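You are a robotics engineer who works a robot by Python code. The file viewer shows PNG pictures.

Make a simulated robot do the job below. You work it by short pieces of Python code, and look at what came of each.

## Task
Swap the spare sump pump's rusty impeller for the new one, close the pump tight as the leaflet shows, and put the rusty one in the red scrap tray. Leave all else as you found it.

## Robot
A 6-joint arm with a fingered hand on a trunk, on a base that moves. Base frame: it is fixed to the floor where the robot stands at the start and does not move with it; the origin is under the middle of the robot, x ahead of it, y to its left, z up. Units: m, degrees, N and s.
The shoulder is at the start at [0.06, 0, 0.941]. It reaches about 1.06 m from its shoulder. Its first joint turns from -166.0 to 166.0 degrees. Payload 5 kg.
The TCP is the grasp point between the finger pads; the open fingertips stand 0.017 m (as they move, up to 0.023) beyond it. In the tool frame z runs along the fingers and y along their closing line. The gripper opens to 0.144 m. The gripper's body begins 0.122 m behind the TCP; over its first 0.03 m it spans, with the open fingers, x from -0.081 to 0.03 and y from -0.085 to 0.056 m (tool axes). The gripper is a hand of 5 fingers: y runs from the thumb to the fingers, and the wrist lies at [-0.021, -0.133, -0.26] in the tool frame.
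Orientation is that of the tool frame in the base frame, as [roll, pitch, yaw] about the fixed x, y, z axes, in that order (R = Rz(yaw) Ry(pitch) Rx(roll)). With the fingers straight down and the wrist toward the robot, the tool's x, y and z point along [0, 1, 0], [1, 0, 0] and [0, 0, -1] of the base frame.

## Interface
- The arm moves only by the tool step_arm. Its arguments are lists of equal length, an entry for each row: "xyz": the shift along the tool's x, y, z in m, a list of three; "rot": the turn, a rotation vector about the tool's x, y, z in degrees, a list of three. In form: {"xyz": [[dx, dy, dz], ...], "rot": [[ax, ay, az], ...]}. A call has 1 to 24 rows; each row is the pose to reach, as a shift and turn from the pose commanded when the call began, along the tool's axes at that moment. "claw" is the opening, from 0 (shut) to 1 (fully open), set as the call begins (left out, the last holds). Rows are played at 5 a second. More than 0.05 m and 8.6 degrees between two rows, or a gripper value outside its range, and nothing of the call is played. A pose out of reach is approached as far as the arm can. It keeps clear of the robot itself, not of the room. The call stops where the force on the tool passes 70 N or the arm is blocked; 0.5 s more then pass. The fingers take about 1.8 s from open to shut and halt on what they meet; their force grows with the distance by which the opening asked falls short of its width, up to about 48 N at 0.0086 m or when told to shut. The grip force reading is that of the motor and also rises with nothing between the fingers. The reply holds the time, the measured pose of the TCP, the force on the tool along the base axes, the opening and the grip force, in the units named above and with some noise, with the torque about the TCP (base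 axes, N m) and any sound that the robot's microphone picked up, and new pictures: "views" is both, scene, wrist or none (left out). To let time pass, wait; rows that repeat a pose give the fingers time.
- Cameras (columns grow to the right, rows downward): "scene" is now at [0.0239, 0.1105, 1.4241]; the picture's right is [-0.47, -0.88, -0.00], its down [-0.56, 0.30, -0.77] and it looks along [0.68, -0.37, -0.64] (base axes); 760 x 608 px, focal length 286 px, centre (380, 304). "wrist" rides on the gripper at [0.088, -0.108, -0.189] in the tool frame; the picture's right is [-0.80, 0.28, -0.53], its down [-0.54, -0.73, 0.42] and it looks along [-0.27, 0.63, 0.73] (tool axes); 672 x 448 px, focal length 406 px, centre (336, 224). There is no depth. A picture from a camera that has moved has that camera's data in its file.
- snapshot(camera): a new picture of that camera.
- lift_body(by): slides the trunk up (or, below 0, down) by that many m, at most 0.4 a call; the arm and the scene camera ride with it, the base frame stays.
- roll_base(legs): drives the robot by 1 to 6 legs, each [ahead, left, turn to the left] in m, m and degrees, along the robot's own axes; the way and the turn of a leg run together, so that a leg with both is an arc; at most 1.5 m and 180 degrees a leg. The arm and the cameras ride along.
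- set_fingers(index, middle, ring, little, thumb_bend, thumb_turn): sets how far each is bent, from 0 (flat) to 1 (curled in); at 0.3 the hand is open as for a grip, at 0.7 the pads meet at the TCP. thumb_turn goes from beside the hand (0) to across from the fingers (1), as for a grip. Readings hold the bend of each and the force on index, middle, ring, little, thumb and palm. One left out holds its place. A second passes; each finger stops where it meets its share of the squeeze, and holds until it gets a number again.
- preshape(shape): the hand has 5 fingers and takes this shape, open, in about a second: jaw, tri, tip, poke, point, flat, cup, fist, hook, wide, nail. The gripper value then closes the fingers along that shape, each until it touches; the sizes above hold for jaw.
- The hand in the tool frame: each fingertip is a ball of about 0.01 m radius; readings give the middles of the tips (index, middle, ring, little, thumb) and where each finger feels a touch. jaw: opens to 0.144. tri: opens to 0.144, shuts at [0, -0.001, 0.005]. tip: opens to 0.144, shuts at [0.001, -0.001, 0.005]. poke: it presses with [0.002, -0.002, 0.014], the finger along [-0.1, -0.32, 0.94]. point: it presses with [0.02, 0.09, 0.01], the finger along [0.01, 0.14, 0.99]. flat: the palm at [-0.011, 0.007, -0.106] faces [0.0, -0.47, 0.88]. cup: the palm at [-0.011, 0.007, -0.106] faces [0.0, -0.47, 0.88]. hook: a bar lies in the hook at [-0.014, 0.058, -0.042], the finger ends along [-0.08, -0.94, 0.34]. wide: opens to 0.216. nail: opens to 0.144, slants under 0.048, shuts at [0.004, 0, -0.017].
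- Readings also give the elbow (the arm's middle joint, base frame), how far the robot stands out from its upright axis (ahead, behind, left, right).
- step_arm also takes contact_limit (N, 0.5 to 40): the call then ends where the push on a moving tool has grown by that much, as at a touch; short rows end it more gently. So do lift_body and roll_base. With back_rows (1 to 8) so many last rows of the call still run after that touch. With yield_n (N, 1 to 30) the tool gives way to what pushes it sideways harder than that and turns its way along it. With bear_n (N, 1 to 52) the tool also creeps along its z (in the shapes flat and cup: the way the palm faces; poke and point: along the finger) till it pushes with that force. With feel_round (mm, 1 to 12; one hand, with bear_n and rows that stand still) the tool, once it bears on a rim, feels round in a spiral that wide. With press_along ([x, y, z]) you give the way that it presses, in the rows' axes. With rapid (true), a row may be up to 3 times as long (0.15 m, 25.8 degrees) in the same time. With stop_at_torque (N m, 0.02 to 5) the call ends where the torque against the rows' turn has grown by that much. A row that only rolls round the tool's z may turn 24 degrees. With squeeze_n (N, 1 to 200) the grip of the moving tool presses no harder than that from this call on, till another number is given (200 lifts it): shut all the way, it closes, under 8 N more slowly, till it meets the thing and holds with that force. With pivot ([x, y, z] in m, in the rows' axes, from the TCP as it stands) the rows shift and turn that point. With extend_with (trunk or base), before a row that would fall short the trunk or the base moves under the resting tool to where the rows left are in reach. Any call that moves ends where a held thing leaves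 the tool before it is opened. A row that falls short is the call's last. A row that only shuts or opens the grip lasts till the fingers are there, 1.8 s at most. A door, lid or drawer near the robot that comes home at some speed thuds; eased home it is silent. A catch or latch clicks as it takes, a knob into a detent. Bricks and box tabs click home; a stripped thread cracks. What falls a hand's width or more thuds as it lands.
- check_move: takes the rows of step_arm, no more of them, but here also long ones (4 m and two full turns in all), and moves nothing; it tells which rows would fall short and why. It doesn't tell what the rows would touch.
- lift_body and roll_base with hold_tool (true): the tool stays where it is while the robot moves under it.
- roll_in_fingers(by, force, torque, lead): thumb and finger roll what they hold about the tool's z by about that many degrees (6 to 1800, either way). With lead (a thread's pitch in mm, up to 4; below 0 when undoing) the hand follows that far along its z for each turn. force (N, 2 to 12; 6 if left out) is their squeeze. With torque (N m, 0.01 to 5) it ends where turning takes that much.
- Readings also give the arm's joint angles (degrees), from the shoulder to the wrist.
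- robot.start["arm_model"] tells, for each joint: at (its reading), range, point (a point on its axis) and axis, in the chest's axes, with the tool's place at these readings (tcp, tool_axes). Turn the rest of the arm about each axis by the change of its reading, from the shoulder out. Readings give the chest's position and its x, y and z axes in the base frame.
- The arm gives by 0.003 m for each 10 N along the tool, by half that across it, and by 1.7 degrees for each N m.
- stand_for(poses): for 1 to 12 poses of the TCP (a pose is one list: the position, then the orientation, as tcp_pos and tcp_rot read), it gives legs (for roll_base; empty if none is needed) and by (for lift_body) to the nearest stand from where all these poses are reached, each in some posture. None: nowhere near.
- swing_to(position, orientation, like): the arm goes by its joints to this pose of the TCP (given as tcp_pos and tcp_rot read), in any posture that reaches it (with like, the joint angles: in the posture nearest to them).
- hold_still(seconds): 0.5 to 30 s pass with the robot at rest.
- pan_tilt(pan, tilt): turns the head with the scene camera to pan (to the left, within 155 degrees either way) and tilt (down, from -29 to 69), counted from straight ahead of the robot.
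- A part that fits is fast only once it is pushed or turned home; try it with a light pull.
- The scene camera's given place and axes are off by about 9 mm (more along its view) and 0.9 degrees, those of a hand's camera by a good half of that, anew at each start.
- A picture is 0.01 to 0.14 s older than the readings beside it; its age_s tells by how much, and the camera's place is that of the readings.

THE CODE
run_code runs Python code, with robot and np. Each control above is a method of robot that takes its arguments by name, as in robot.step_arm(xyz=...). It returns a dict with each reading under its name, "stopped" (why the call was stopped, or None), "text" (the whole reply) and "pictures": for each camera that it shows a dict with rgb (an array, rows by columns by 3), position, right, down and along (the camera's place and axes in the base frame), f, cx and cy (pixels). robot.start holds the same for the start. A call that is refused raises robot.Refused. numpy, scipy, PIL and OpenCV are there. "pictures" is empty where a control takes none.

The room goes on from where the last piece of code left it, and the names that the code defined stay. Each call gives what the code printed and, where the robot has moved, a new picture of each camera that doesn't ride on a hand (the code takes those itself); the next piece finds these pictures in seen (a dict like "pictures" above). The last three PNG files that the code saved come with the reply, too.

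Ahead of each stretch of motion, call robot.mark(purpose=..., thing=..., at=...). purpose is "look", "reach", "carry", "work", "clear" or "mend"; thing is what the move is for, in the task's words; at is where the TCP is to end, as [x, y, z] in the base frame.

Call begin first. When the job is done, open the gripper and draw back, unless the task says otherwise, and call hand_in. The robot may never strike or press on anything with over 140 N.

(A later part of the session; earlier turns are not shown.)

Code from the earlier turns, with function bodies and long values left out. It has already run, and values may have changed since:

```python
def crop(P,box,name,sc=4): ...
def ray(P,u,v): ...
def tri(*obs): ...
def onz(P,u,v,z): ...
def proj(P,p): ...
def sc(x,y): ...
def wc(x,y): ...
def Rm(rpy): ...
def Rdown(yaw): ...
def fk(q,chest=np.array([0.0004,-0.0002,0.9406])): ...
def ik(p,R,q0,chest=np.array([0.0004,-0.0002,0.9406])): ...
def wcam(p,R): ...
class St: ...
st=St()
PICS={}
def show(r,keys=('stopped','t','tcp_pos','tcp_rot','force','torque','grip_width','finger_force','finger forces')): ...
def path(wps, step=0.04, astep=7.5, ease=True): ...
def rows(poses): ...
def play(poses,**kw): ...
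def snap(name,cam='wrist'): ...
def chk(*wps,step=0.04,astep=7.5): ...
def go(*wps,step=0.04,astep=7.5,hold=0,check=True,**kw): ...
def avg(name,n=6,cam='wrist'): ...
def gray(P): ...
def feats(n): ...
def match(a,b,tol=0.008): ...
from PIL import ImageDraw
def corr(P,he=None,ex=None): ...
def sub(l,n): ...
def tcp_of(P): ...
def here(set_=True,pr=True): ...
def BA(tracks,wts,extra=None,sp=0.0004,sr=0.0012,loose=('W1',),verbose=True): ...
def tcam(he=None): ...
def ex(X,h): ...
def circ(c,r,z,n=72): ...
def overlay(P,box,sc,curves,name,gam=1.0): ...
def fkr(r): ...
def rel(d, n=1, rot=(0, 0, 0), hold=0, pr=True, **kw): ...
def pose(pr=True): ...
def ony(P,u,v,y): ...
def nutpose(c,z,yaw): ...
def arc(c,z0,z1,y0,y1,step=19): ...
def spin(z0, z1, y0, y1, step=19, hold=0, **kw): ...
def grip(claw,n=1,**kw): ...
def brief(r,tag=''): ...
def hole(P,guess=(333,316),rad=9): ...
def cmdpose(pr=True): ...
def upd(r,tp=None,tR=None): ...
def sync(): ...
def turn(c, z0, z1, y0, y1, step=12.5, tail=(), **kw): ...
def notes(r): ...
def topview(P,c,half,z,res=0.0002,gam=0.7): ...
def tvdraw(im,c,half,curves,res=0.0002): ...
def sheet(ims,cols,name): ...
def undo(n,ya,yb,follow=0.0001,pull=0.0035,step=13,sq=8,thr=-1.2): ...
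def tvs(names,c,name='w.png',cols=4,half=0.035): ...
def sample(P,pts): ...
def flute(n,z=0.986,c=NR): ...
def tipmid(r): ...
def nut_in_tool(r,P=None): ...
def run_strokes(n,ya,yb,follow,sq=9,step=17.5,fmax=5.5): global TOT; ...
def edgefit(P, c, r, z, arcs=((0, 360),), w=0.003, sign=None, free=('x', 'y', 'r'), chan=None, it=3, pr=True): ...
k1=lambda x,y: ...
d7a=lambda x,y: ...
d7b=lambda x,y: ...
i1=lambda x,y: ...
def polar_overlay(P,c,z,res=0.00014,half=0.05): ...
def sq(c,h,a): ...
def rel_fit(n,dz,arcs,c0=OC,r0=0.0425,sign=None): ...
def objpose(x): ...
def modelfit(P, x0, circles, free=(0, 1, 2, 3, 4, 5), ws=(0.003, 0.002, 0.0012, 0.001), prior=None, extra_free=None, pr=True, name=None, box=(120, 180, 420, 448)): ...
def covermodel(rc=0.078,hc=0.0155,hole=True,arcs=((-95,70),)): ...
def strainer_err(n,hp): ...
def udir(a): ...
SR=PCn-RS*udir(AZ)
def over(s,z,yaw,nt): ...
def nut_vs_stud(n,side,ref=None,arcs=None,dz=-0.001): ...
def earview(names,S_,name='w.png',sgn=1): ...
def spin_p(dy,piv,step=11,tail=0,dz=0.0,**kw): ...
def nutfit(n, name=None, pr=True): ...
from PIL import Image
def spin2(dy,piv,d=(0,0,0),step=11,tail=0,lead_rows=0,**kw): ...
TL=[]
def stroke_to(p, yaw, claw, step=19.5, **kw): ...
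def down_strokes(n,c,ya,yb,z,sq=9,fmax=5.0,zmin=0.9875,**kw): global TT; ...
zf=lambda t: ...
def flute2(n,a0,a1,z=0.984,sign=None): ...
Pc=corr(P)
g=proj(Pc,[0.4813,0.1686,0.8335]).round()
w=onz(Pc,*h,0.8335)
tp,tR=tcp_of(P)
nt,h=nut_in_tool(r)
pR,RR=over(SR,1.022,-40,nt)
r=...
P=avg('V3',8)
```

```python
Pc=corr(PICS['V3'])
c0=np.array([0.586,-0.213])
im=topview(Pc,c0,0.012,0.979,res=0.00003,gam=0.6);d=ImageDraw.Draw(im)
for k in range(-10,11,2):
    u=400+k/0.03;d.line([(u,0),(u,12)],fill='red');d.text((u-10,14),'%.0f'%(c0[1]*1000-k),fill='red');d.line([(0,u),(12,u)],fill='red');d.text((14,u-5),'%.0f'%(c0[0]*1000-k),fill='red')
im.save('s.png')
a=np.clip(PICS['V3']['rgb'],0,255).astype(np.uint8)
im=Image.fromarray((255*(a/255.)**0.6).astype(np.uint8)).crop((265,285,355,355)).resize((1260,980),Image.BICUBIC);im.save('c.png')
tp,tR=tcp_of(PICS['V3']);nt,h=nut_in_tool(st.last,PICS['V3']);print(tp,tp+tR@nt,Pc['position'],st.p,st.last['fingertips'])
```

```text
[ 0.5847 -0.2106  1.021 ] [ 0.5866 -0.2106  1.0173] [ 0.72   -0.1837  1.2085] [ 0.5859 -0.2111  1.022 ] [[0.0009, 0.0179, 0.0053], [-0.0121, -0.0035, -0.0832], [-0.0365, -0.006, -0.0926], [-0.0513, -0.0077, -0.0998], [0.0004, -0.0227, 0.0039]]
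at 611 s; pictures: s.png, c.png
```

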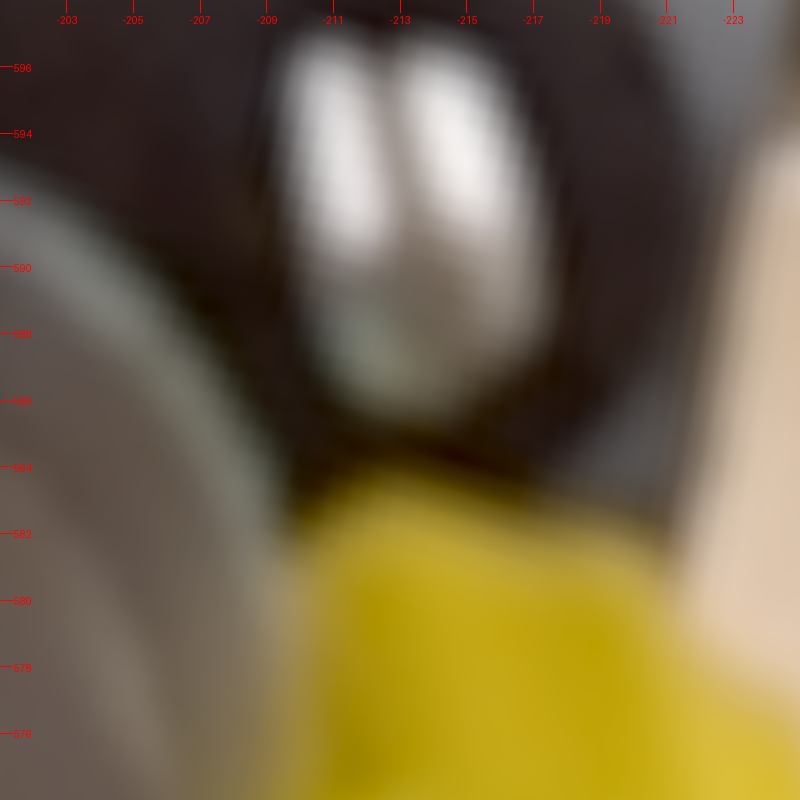

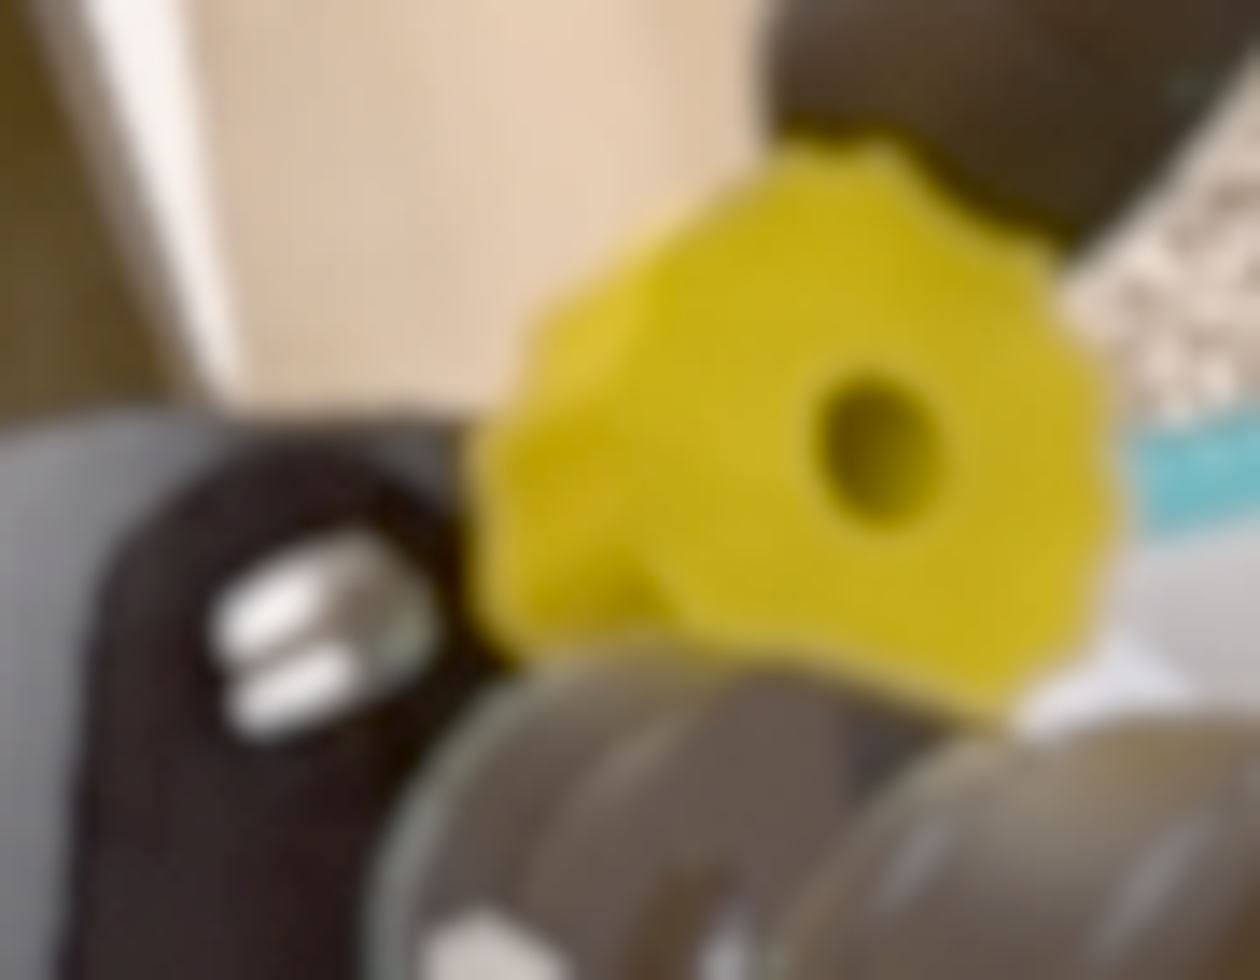

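```python
r=go(([0.5863,-0.2141,1.008],-40),([0.5863,-0.2141,0.999],-40),hold=1,check=False)
P=avg('V4',8);nt,h=nut_in_tool(r,P);tp,tR=tcp_of(P);print(nt,tp,tp+tR@nt)
for n in ['E15','E16','E17','E18']:
    Pc=corr(PICS[n]);h=hole(PICS[n]);print(n,tcp_of(PICS[n])[0],PICS[n].get('tcp',[0])[0],h,onz(Pc,*h,0.988))
earview(['V4','E17','E18'],SR,'w.png',-1)
```

```text
{'stopped': None, 't': 611.9, 'tcp_pos': [0.5852, -0.2126, 0.9974], 'tcp_rot': [179.9, 0.1, -40.0], 'force': [-0.6, 0.1, 0.2], 'torque': [-0.01, -0.01, 0.0], 'grip_width': 0.0203, 'finger_force': 9.6, 'finger forces': [8.0, 0.1, 0.0, 0.0, 8.0, 0.1]}
pose spread [0. 0. 0.]
[ 0.0016 -0.0012  0.0031] [ 0.5864 -0.2135  0.996 ] [ 0.5884 -0.2136  0.9929]
E15 [ 0.5893 -0.2139  0.9902] [ 0.5893 -0.2133  0.9897] [332.843  316.4863] [ 0.5886 -0.2134  0.988 ]
E16 [ 0.5888 -0.2138  0.9895] [ 0.5895 -0.2137  0.9919] [345.0655 309.8653] [ 0.579  -0.2158  0.988 ]
E17 [ 0.5879 -0.214   0.9901] [ 0.5893 -0.2143  0.992 ] [332.742  315.6829] [ 0.5872 -0.2139  0.988 ]
E18 [ 0.5891 -0.2141  0.9888] [ 0.5883 -0.2133  0.9898] [333.1948 316.6227] [ 0.5891 -0.2133  0.988 ]
at 612 s; pictures: scene, w.png
```

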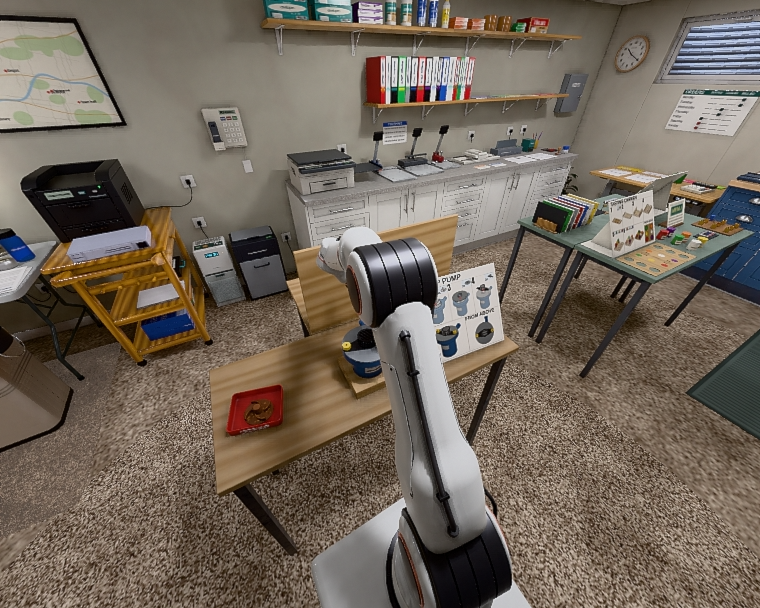

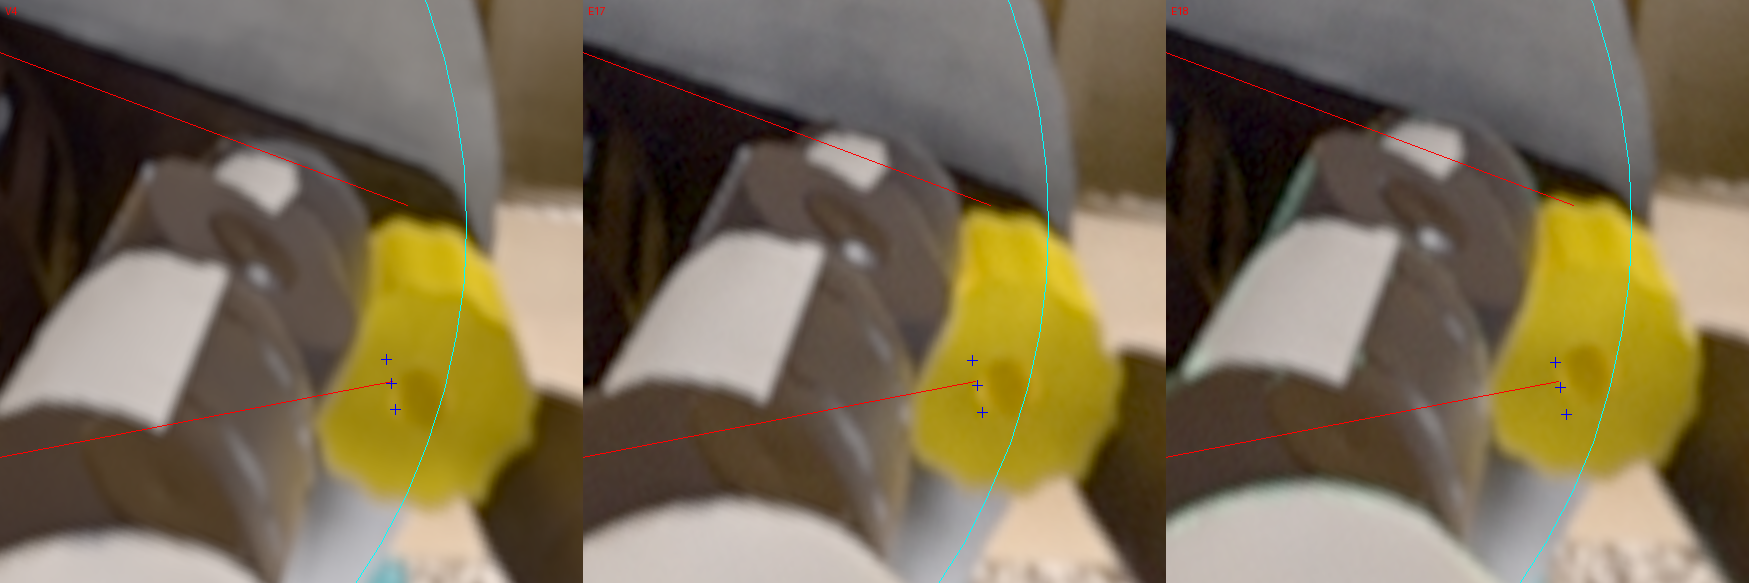

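```python
r=rel([0.0002,0,-0.0095],10,pr=False,contact_limit=2.5);brief(r)
P=avg('V5',6);nt,h=nut_in_tool(r,P);tp,tR=tcp_of(P);print(nt,tp,tp+tR@nt);sync()
earview(['V5','E17','E18'],SR,'w.png',-1)
```

```text
t 614.2 stopped in row 9: the force on the tool changed by as much as was asked; the commanded pose now lies on the row's line, as far along as the tool got [0.5851, -0.2139, 0.9925] [179.9, 0.1, -40.0] F [1.9, 1.3, 1.3] T [0.04, 0.0, -0.02] w 0.0198 ff 6.6 8.2 [[0.0008, 0.0112, 0.006], None, None, None, [0.002, -0.0129, 0.0039]] []
pose spread [0. 0. 0.]
[0.0002 0.     0.0064] [ 0.586  -0.2151  0.992 ] [ 0.5861 -0.2152  0.9856]
cmd [ 0.5865 -0.2139  0.9926] [-179.97    0.11  -39.98] res 0.0013
at 614 s; pictures: scene, w.png
```

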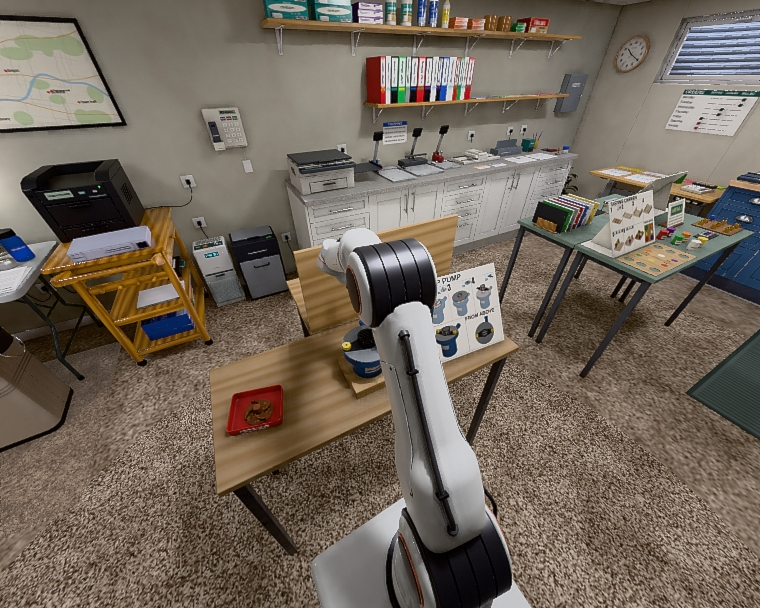

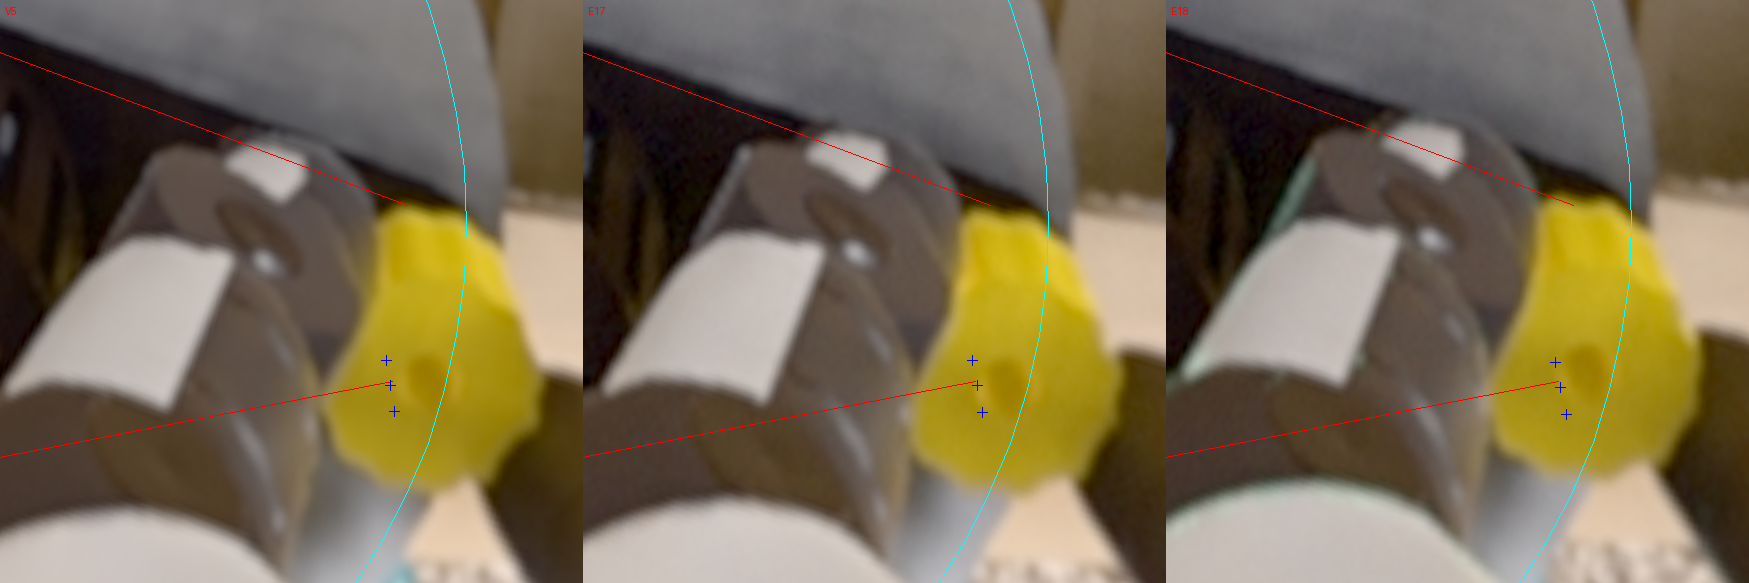

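```python
robot.mark(purpose='work',thing='right thumb nut',at=[0.5885,-0.2135,0.988])
r=spin2(-61,(0.0014,-0.0008,0.004),d=(0.0005,0.0004,0),step=10.5,tail=1,bear_n=2.5);brief(r);print(notes(r))
P=avg('V6',6);nt,h=nut_in_tool(r,P);tp,tR=tcp_of(P);print(nt,tp,tp+tR@nt);sync()
if not r['stopped']:
    r=rel([0,0,0.0030],2,hold=2,pr=False);brief(r)
    P=avg('V7',4);nt,h=nut_in_tool(r,P);tp,tR=tcp_of(P);print(nt,tp,tp+tR@nt)
earview(['V6','G18','G19'],SR,'w.png',-1)
```

```text
t 615.9 None [0.5871, -0.2127, 0.9922] [179.9, 0.0, -101.1] F [-0.6, -0.7, 2.9] T [0.03, 0.0, 0.0] w 0.0199 ff 7.9 7.8 [[0.0002, 0.0109, 0.0053], None, None, None, [0.0005, -0.0126, 0.0035]] []
[]
pose spread [0. 0. 0.]
[0.0006 0.     0.0044] [ 0.5866 -0.2123  0.9907] [ 0.5865 -0.2129  0.9862]
cmd [ 0.5879 -0.2123  0.9904] [ 179.98    0.08 -100.98] res 0.0011
 t 616.7 None [0.5866, -0.2133, 0.9915] [179.9, 0.2, -100.8] F [-0.47, -1.16, -1.32] T [0.01, 0.04, 0.03] w 0.0198 ff 7.6 7.3 [[0.0002, 0.0104, 0.0063], None, None, None, [-0.0006, -0.013, 0.0042]] []
pose spread [0. 0. 0.]
[0.0008 0.     0.0051] [ 0.5866 -0.2123  0.9914] [ 0.5864 -0.213   0.9863]
at 617 s; pictures: scene, w.png
```

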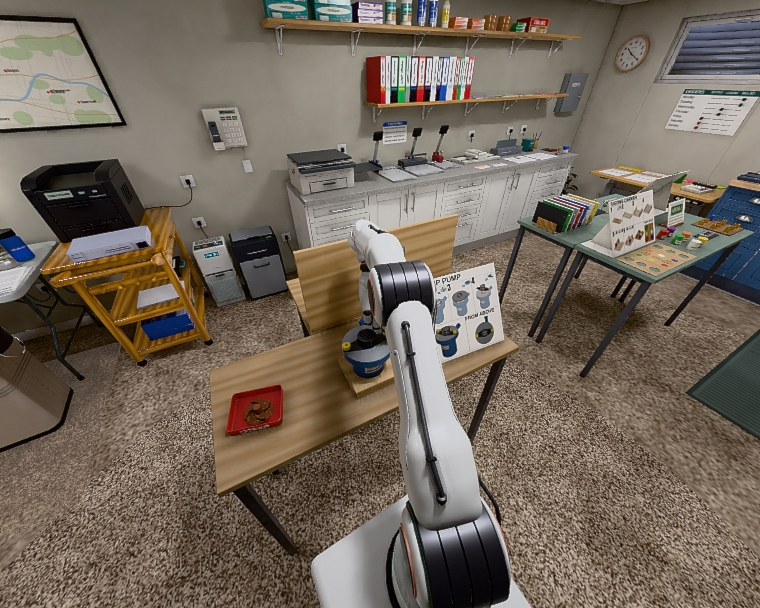

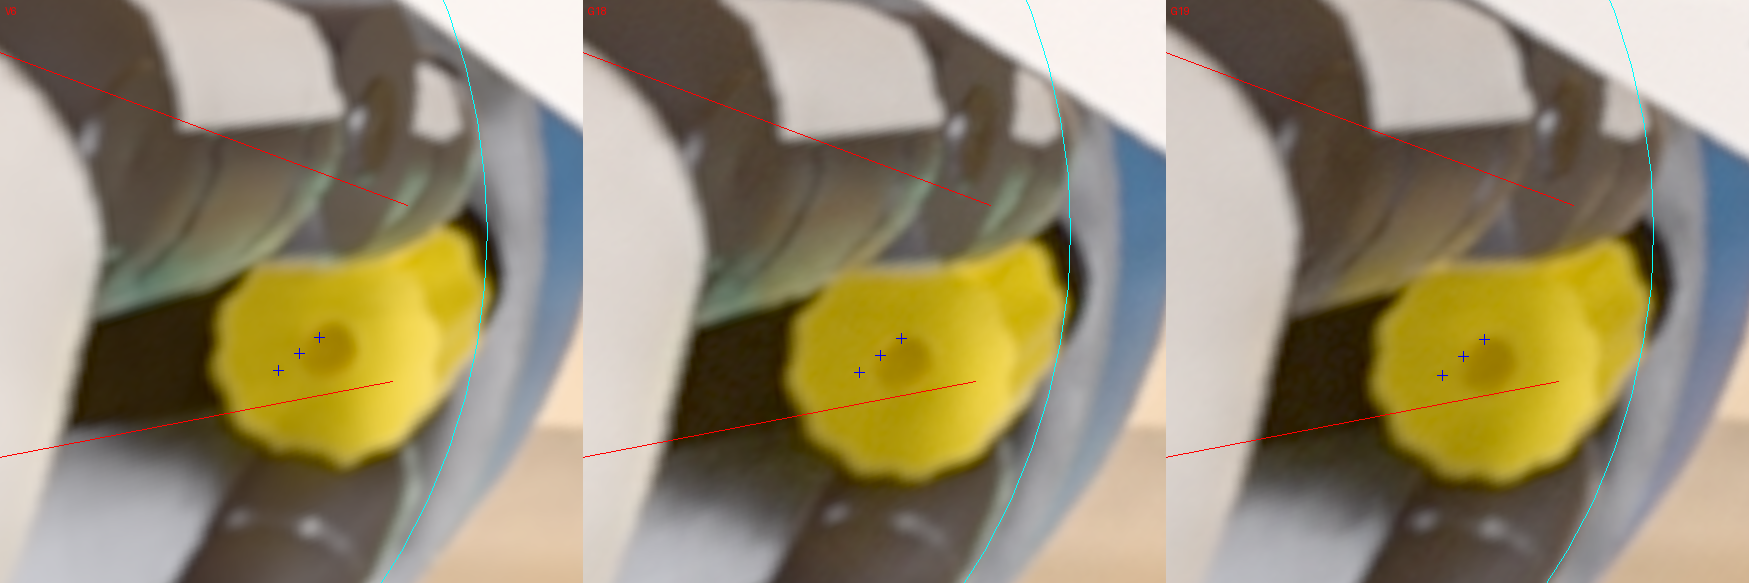

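```python
TL_left=TL;TL=[];TT=61
for k in list(PICS):
    if k[0]=='T' and k[1:].isdigit(): PICS['TLft'+k[1:]]=PICS[k]
sync()
zf=lambda t:0.9906-t/360*0.001
print(down_strokes(4,(0.5880,-0.2134),-38,-101,zf,zmin=0.988))
earview(['V6','T2','T%d'%len(TL)],SR,'w.png',-1)
```

```text
cmd [ 0.5879 -0.2123  0.9934] [ 179.98    0.08 -100.98] res 0.0011
1 122 t 621.7 tcp [0.587, -0.2148, 0.9886] nut [0.6 0.  2. ] top 0.9883 F [0.4, 1.9, -1.3] Tz 0.03 w 0.0206 None []
2 183 t 625.9 tcp [0.5874, -0.213, 0.9911] nut [ 1.2 -0.7  3.1] top 0.987 F [0.5, 1.3, 2.3] Tz 0.0 w 0.0197 None []
3 244 t 630.5 tcp [0.5867, -0.2132, 0.9912] nut [-0.6  0.4  4.7] top 0.9852 F [-2.5, 1.0, -0.3] Tz 0.03 w 0.0186 None []
4 305 t 634.9 tcp [0.5863, -0.2134, 0.9914] nut [ 1.1 -1.1  2.3] top 0.9874 F [1.7, 1.7, -0.4] Tz 0.02 w 0.0184 None []
more
at 635 s; pictures: scene, w.png
```

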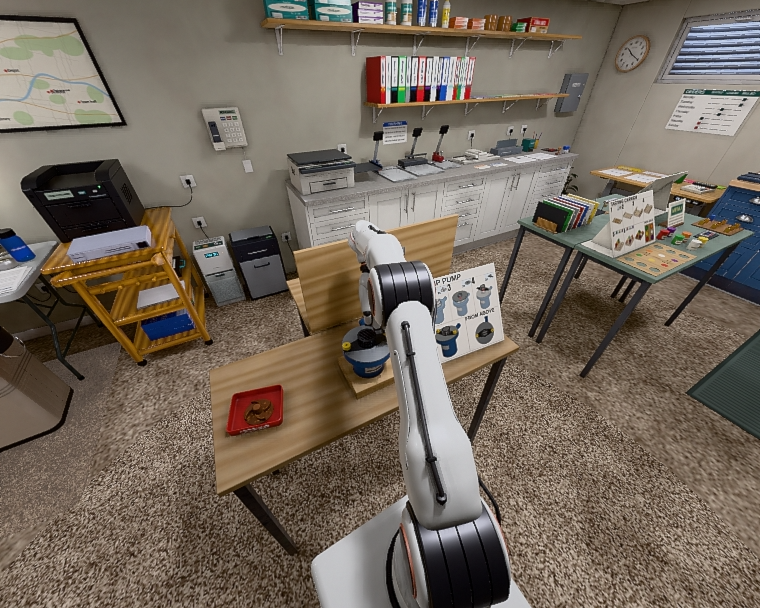

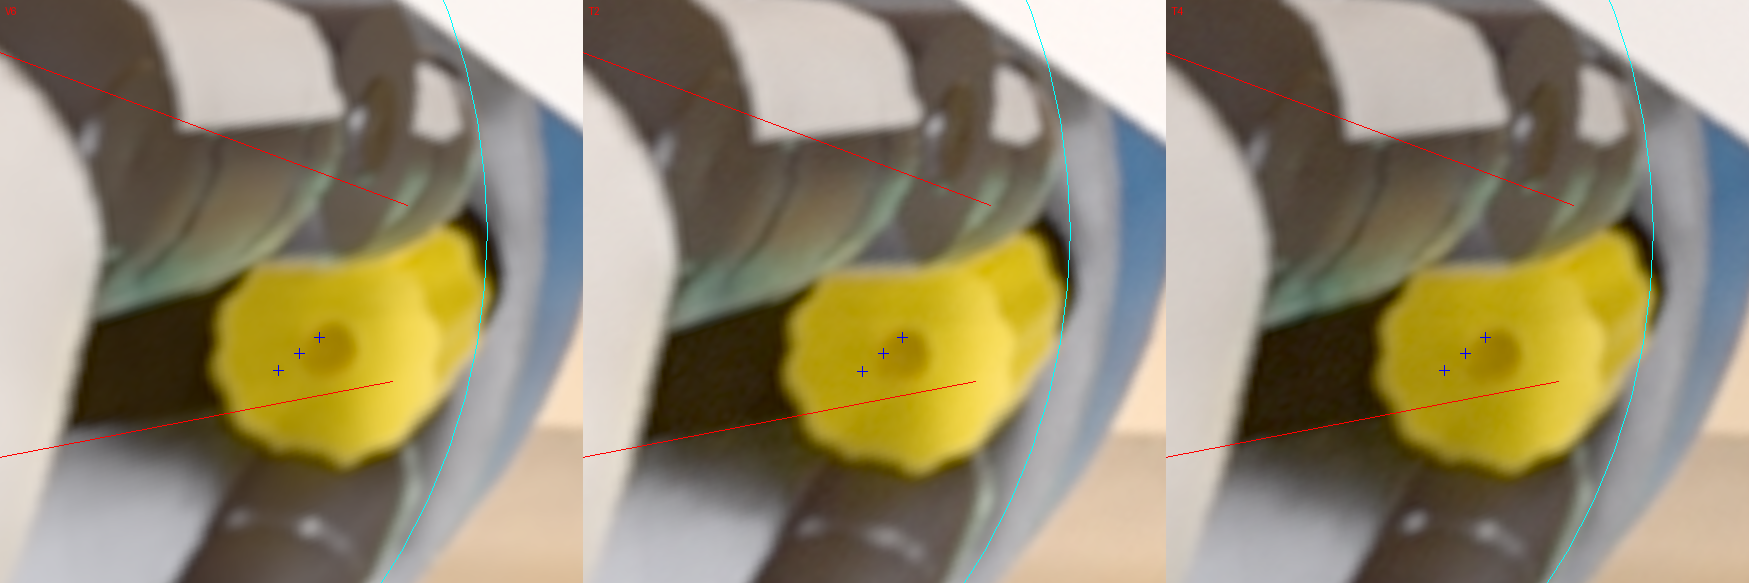

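```python
print(down_strokes(8,(0.5880,-0.2132),-38,-101,zf,zmin=0.988))
earview(['V6','T4','T%d'%len(TL)],SR,'w.png',-1)
```

```text
5 366 t 640.2 tcp [0.5885, -0.2131, 0.9901] nut [0.9 0.9 2.9] top 0.9866 F [-1.8, 3.4, 0.0] Tz 0.0 w 0.0198 None []
6 427 t 644.7 tcp [0.5874, -0.2143, 0.9888] nut [0.6 0.1 2.2] top 0.9872 F [-0.4, -0.6, 0.1] Tz 0.02 w 0.0166 None []
7 488 t 649.3 tcp [0.5895, -0.2134, 0.9899] nut [1.  1.  2.1] top 0.9871 F [0.3, -0.8, -0.3] Tz 0.07 w 0.0204 None []
8 549 t 653.7 tcp [0.5875, -0.2119, 0.9878] nut [1.2 0.  1.9] top 0.9872 F [1.6, -0.2, -0.5] Tz 0.04 w 0.0192 None []
9 610 t 658.3 tcp [0.5878, -0.2142, 0.989] nut [ 1.1 -0.2  0.8] top 0.988 F [-0.8, -1.9, -0.3] Tz 0.04 w 0.0187 None []
10 671 t 662.9 tcp [0.5884, -0.2125, 0.9879] nut [1.2 0.  0.8] top 0.9879 F [-0.4, 1.2, -0.5] Tz 0.04 w 0.0223 None []
11 733 t 667.5 tcp [0.5883, -0.2124, 0.9883] nut [0.9 0.3 1.9] top 0.9866 F [-1.0, 0.0, -0.3] Tz 0.05 w 0.0186 None []
12 794 t 672.1 tcp [0.5885, -0.2127, 0.9884] nut [0.8 0.4 2. ] top 0.9864 F [-0.4, -1.7, -0.3] Tz 0.02 w 0.0174 None []
more
at 672 s; pictures: scene, w.png
```

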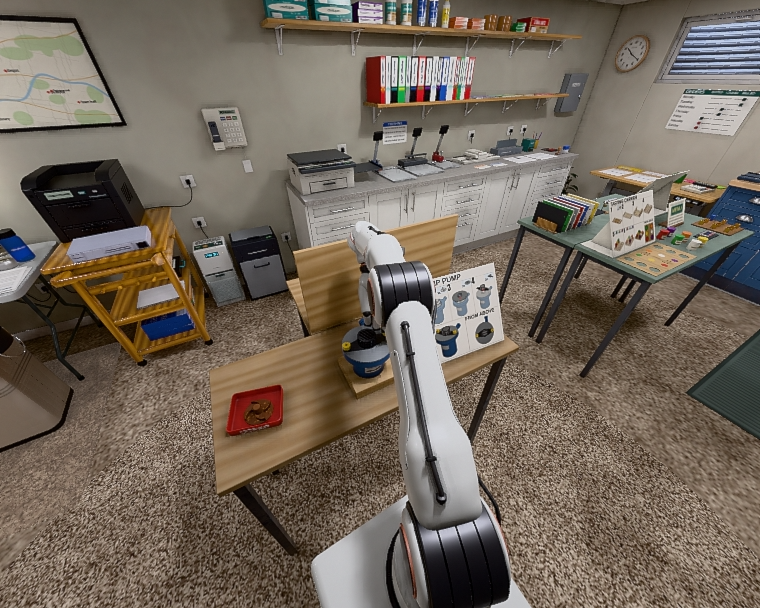

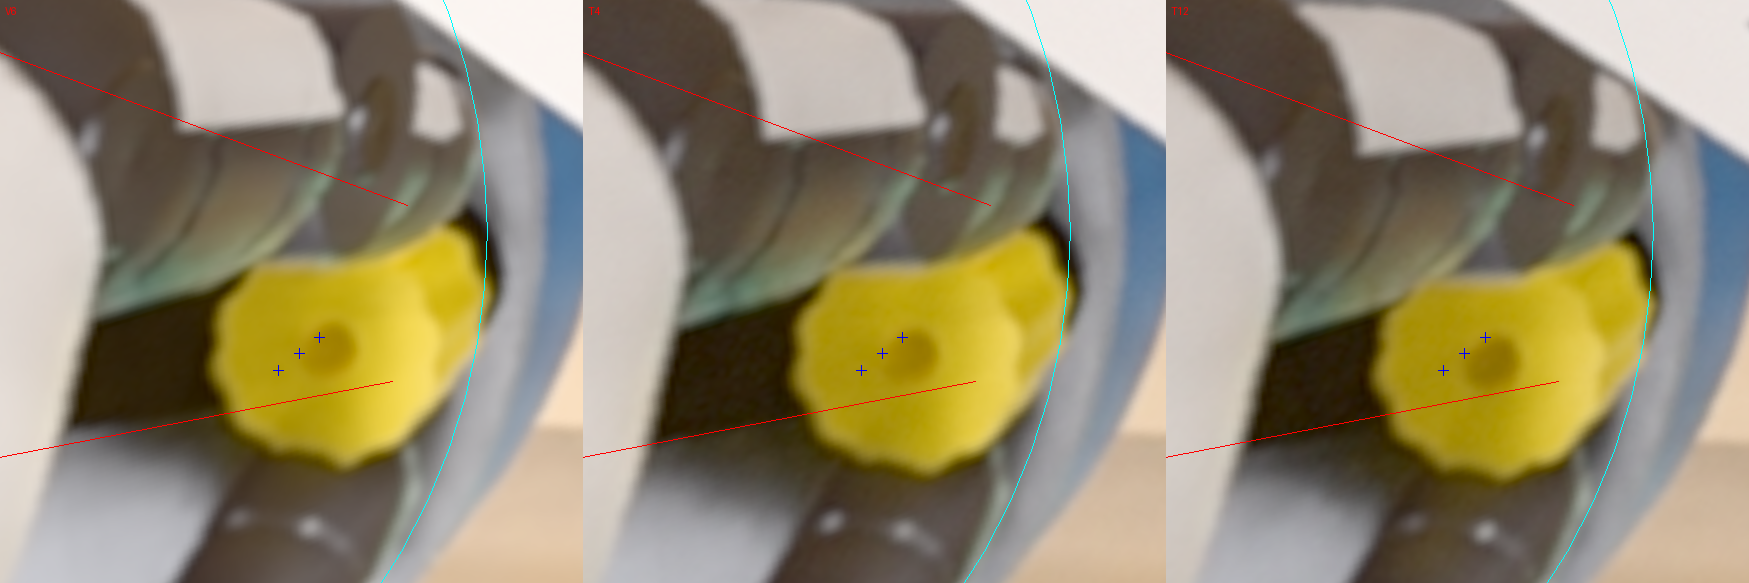

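```python
print(down_strokes(7,(0.5880,-0.2133),-38,-101,zf,sq=10,zmin=0.988,stop_at_torque=0.11))
earview(['V6','T12','T%d'%len(TL)],SR,'w.png',-1)
```

```text
13 855 t 676.9 tcp [0.5888, -0.2127, 0.9879] nut [-0.   1.5  3.5] top 0.9846 F [1.4, -0.2, 1.0] Tz 0.03 w 0.0209 None []
BACK t: 679.2
tcp_pos: [0.5896, -0.2142, 0.9882]
tcp_rot: [-179.7, -0.2, -38.0]
force: [4.1, -2.5, -0.8]
torque: [-0.05, -0.1, -0.18]
grip_width: 0.0328
finger_force: 0.0
shape: tip
bend: [0.6, 0.93, 0.95, 0.96, 0.61, 0.99]
finger forces: [0.0, 0.0, 0.0, 0.1, 5.6, 0.0]
fingertips: [[0.0002, 0.0269, 0.0058], [-0.0117, -0.0038, -0.068], [-0.0342, -0.0097, -0.078], [-0.0507, -0.0119, -0.0886], [0.004, -0.0295, 0.0054]]
touch: [-, -, -, -, [-0.0019, -0.0309, 0.0167]]
joint angles: [9.2, 32.5, 0.0, 87.1, -62.0, 97.7, 99.9]
elbow: [0.2793, -0.0389, 1.4202]
joints allow a turn about the tool's z of: [110.0, -90.0]
trunk travel left (down, up): [-0.55, 0.04]
robot x, y, heading: [-0.0034, 0.0001, -0.0]
stands out: [0.753, 0.319, 0.319, 0.319]
chest position: [0.0016, 0.0007, 1.142]
chest axes: [[1.0, -0.0001, -0.0016], [0.0001, 1.0, 0.0002], [0.0016, -0.0002, 1.0]]
head pan, tilt: [-28.3, 39.5]
stop
at 679 s; pictures: scene, w.png
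```

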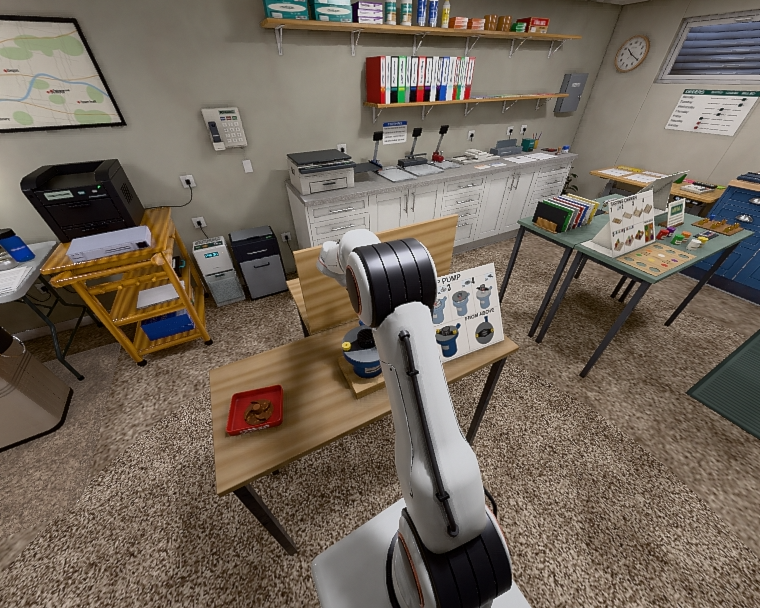

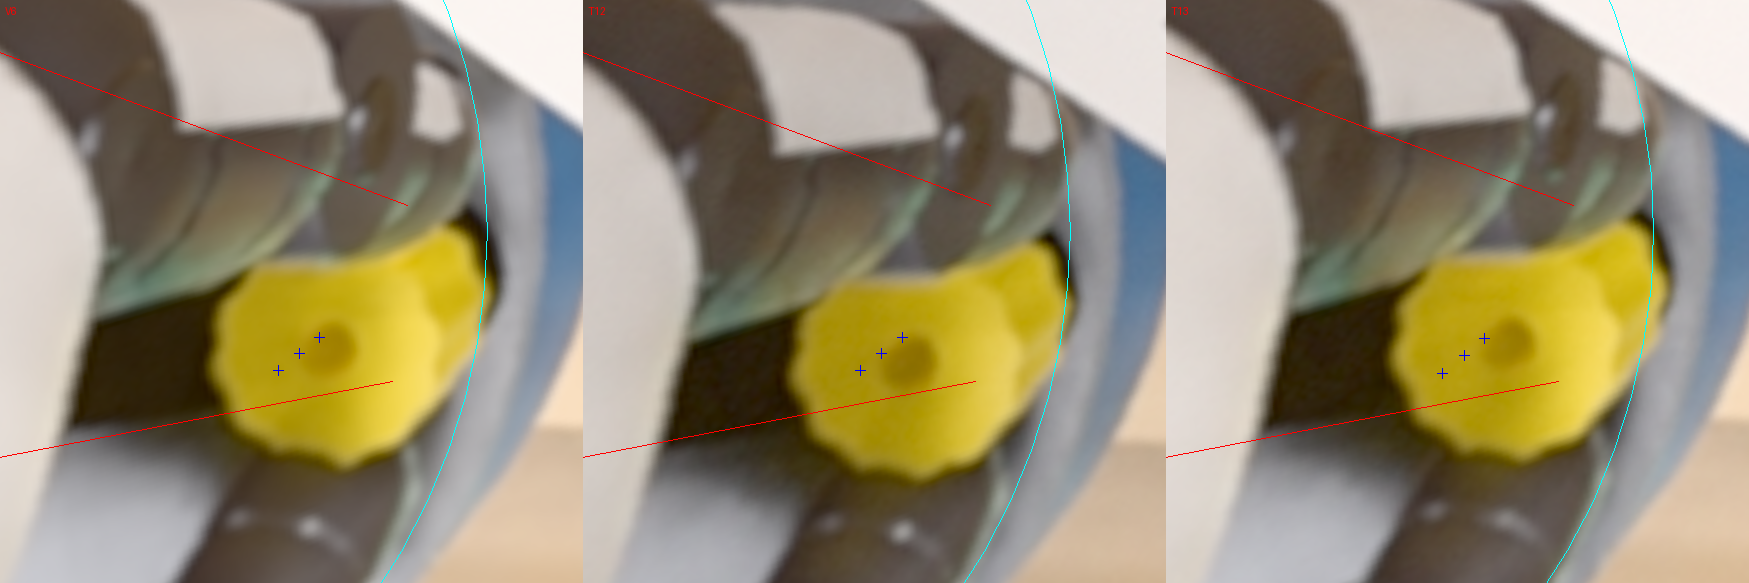

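```python
print(down_strokes(5,(0.5882,-0.2134),-53,-101,zf,sq=10,zmin=0.9884,stop_at_torque=0.11))
earview(['V6','T13','T%d'%len(TL)],SR,'w.png',-1)
for k in range(10,len(TL)+1): print(k,flute2('T%d'%k,100,200,z=0.986))
```

```text
14 901 t 682.0 tcp [0.587, -0.2136, 0.9882] nut [0.3 0.5 2.1] top 0.9861 F [-0.5, -0.4, -0.4] Tz 0.04 w 0.0196 None []
15 947 t 686.2 tcp [0.5889, -0.2139, 0.9876] nut [0.3 0.8 2.4] top 0.9858 F [0.1, 0.3, -0.2] Tz 0.04 w 0.0203 None []
16 993 t 690.6 tcp [0.5892, -0.2141, 0.9876] nut [0.1 1.3 3. ] top 0.9852 F [0.0, -0.3, 0.4] Tz 0.06 w 0.0207 None []
17 1039 t 694.6 tcp [0.588, -0.2143, 0.987] nut [-0.   0.1  2. ] top 0.9862 F [-2.7, 0.3, -0.2] Tz 0.02 w 0.0223 None []
18 1085 t 698.7 tcp [0.5885, -0.2133, 0.9891] nut [0.1 1.3 2.4] top 0.9858 F [-1.9, -1.6, -0.5] Tz 0.08 w 0.0185 None []
more
10 (np.float64(6.2), np.float64(0.32), np.float64(12.7))
11 (np.float64(6.3), np.float64(0.32), np.float64(12.7))
12 (np.float64(4.6), np.float64(0.36), np.float64(12.5))
13 (np.float64(6.6), np.float64(0.35), np.float64(12.5))
14 (np.float64(29.0), np.float64(0.26), np.float64(12.5))
15 (np.float64(10.3), np.float64(0.25), np.float64(12.6))
16 (np.float64(2.1), np.float64(0.29), np.float64(12.5))
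17 (np.float64(12.8), np.float64(0.26), np.float64(12.4))
18 (np.float64(4.8), np.float64(0.34), np.float64(12.4))
at 699 s; pictures: scene, w.png
```

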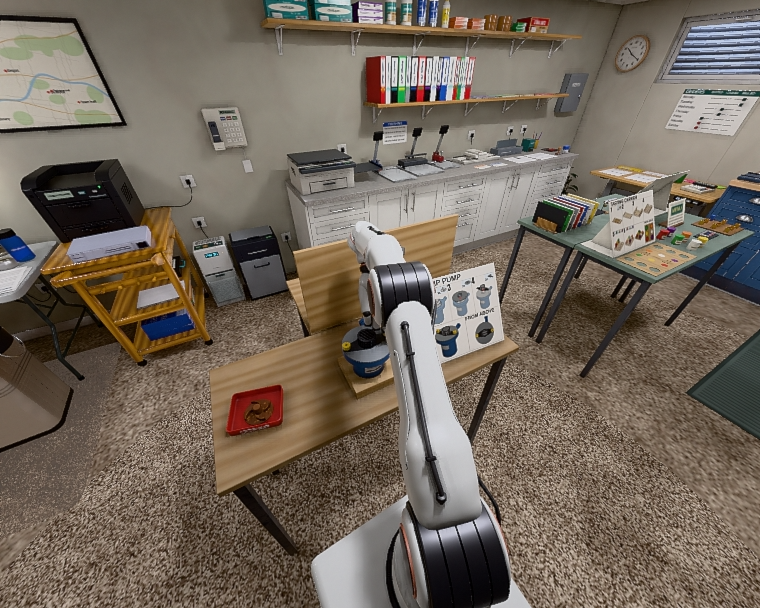

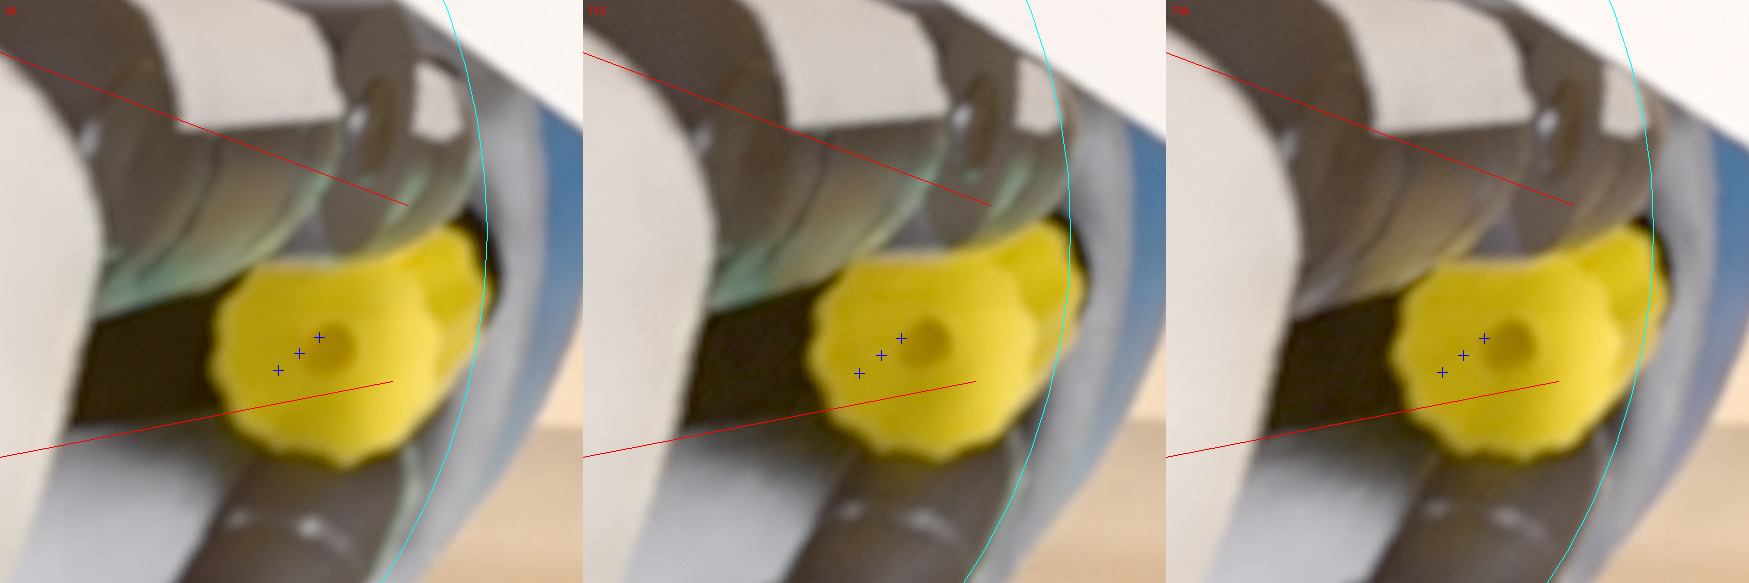

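```python
print(down_strokes(14,(0.5879,-0.2135),-52,-101,zf,sq=11,zmin=0.9883,stop_at_torque=0.11))
earview(['V6','T18','T%d'%len(TL)],SR,'w.png',-1)
print([float(flute2('T%d'%k,100,200,z=0.985)[0]) for k in range(18,len(TL)+1)])
```

```text
19 1132 t 702.5 tcp [0.5879, -0.2142, 0.9882] nut [-0.1 -0.1  2.9] top 0.9852 F [-1.7, 1.0, 0.1] Tz 0.04 w 0.0181 None []
20 1179 t 706.3 tcp [0.588, -0.2133, 0.9872] nut [1.1 0.6 3.6] top 0.9845 F [-0.7, 0.9, 0.2] Tz -0.02 w 0.0204 None []
21 1226 t 710.4 tcp [0.586, -0.2132, 0.9885] nut [ 0.5 -0.5  2.5] top 0.9856 F [-2.1, 1.3, -0.1] Tz 0.05 w 0.0188 None []
22 1274 t 714.6 tcp [0.586, -0.2132, 0.9885] nut [-0.1  0.4  4. ] top 0.9841 F [-2.1, 0.1, 1.0] Tz 0.01 w 0.0181 None []
23 1320 t 718.8 tcp [0.5875, -0.2137, 0.9878] nut [0.5 0.4 2.9] top 0.9852 F [-1.5, 0.2, 0.2] Tz 0.03 w 0.0218 None []
24 1368 t 723.0 tcp [0.5872, -0.2133, 0.9875] nut [ 0.3 -0.1  1.9] top 0.9862 F [-2.2, -0.1, 0.0] Tz 0.0 w 0.0189 None []
25 1415 t 726.8 tcp [0.587, -0.2148, 0.9883] nut [-0.3  0.2  4. ] top 0.9841 F [-2.1, 0.8, 0.4] Tz 0.01 w 0.02 None []
26 1462 t 731.0 tcp [0.5866, -0.2144, 0.988] nut [ 0.2 -0.1  3.5] top 0.9846 F [-1.2, -0.3, 0.0] Tz 0.04 w 0.0129 None []
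stop
[4.8, 11.9, 3.6, 13.7, 4.0, 10.5, 2.8, 20.5, 1.7]
at 731 s; pictures: scene, w.png
```

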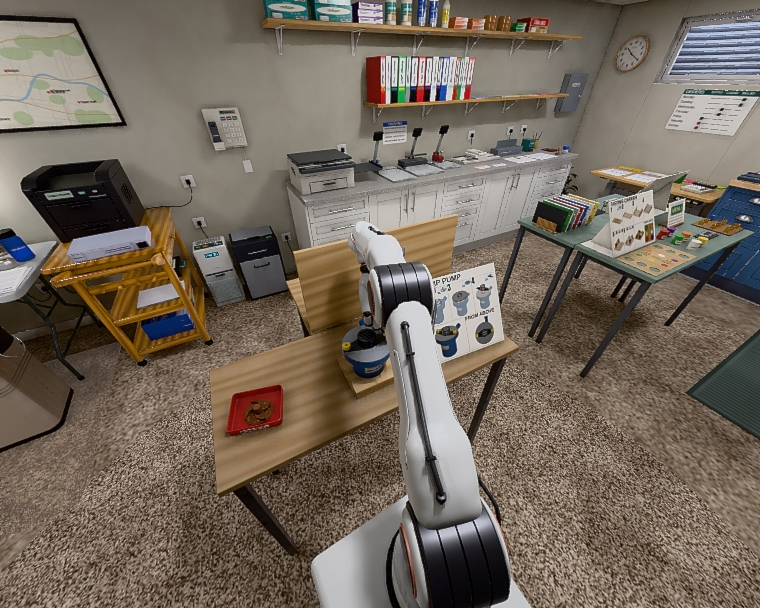

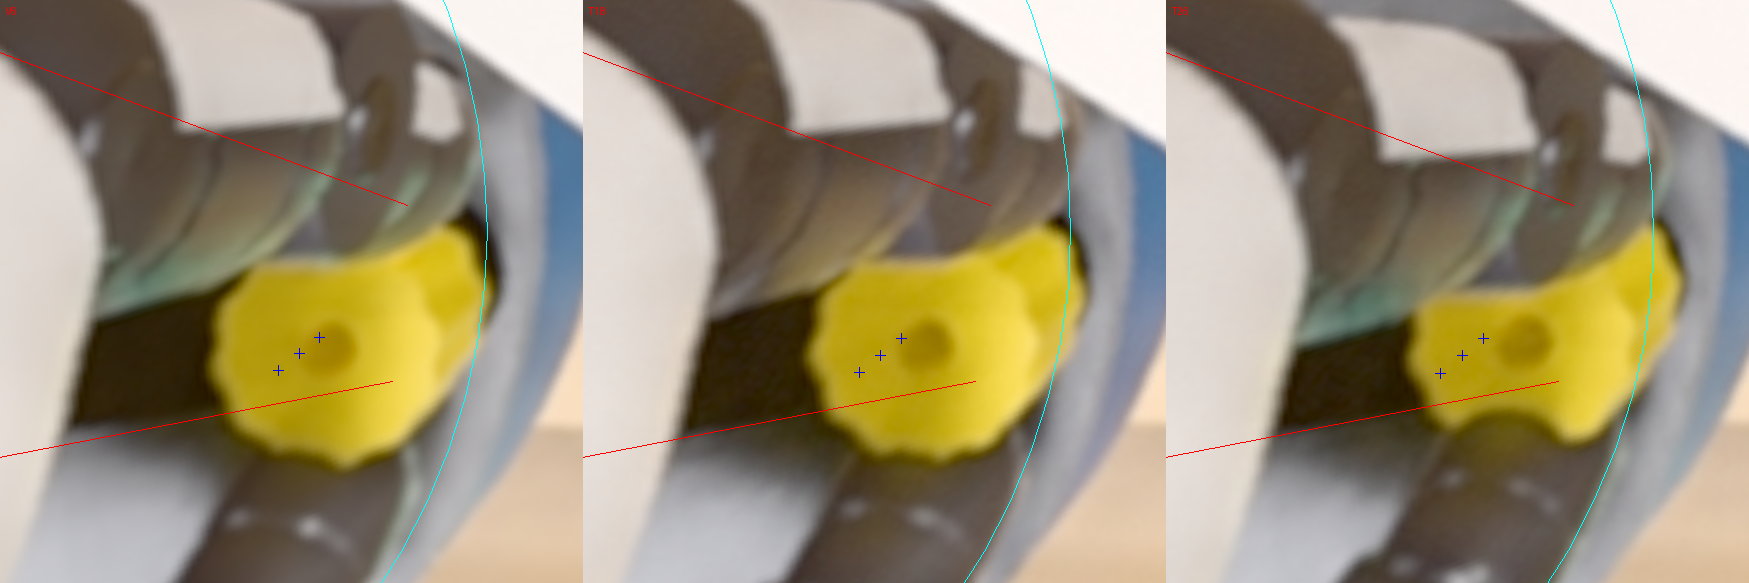

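```python
print(st.last['text'])
ims=[]
for n in ['T24','T25','T26']:
    a=np.clip(PICS[n]['rgb'],0,255).astype(np.uint8)
    im=Image.fromarray(a).crop((285,275,375,365)).resize((540,540),Image.BICUBIC)
    im=Image.fromarray((255*(np.asarray(im)/255.)**0.7).astype(np.uint8));ImageDraw.Draw(im).text((5,5),n,fill='red');ims.append(im)
sheet(ims,3,'c.png')
```

```text
t: 731.0
tcp_pos: [0.5866, -0.2144, 0.988]
tcp_rot: [179.6, 0.1, -101.0]
force: [-1.2, -0.3, 0.0]
torque: [0.02, -0.02, 0.04]
grip_width: 0.0129
finger_force: 10.9
shape: tip
bend: [0.66, 1.0, 1.0, 1.0, 0.66, 1.0]
finger forces: [11.1, 0.0, 0.0, 0.1, 9.7, 0.0]
fingertips: [[0.0012, 0.0149, 0.0059], [-0.0122, -0.0045, -0.0819], [-0.0353, -0.0085, -0.0919], [-0.0517, -0.0082, -0.1005], [-0.0015, -0.0176, 0.0033]]
touch: [[0.0008, 0.011, 0.0059], -, -, -, [0.0, -0.0129, 0.0041]]
joint angles: [18.3, 49.8, 0.0, 58.5, -58.4, 139.7, 119.0]
elbow: [0.3386, -0.0922, 1.3404]
joints allow a turn about the tool's z of: [50.0, -150.0]
trunk travel left (down, up): [-0.55, 0.04]
robot x, y, heading: [-0.0035, 0.0002, -0.0]
stands out: [0.784, 0.319, 0.319, 0.343]
chest position: [0.0011, 0.0, 1.142]
chest axes: [[1.0, 0.0002, -0.0014], [-0.0002, 1.0, 0.0003], [0.0014, -0.0003, 1.0]]
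head pan, tilt: [-28.3, 39.5]
at 731 s; pictures: c.png
```

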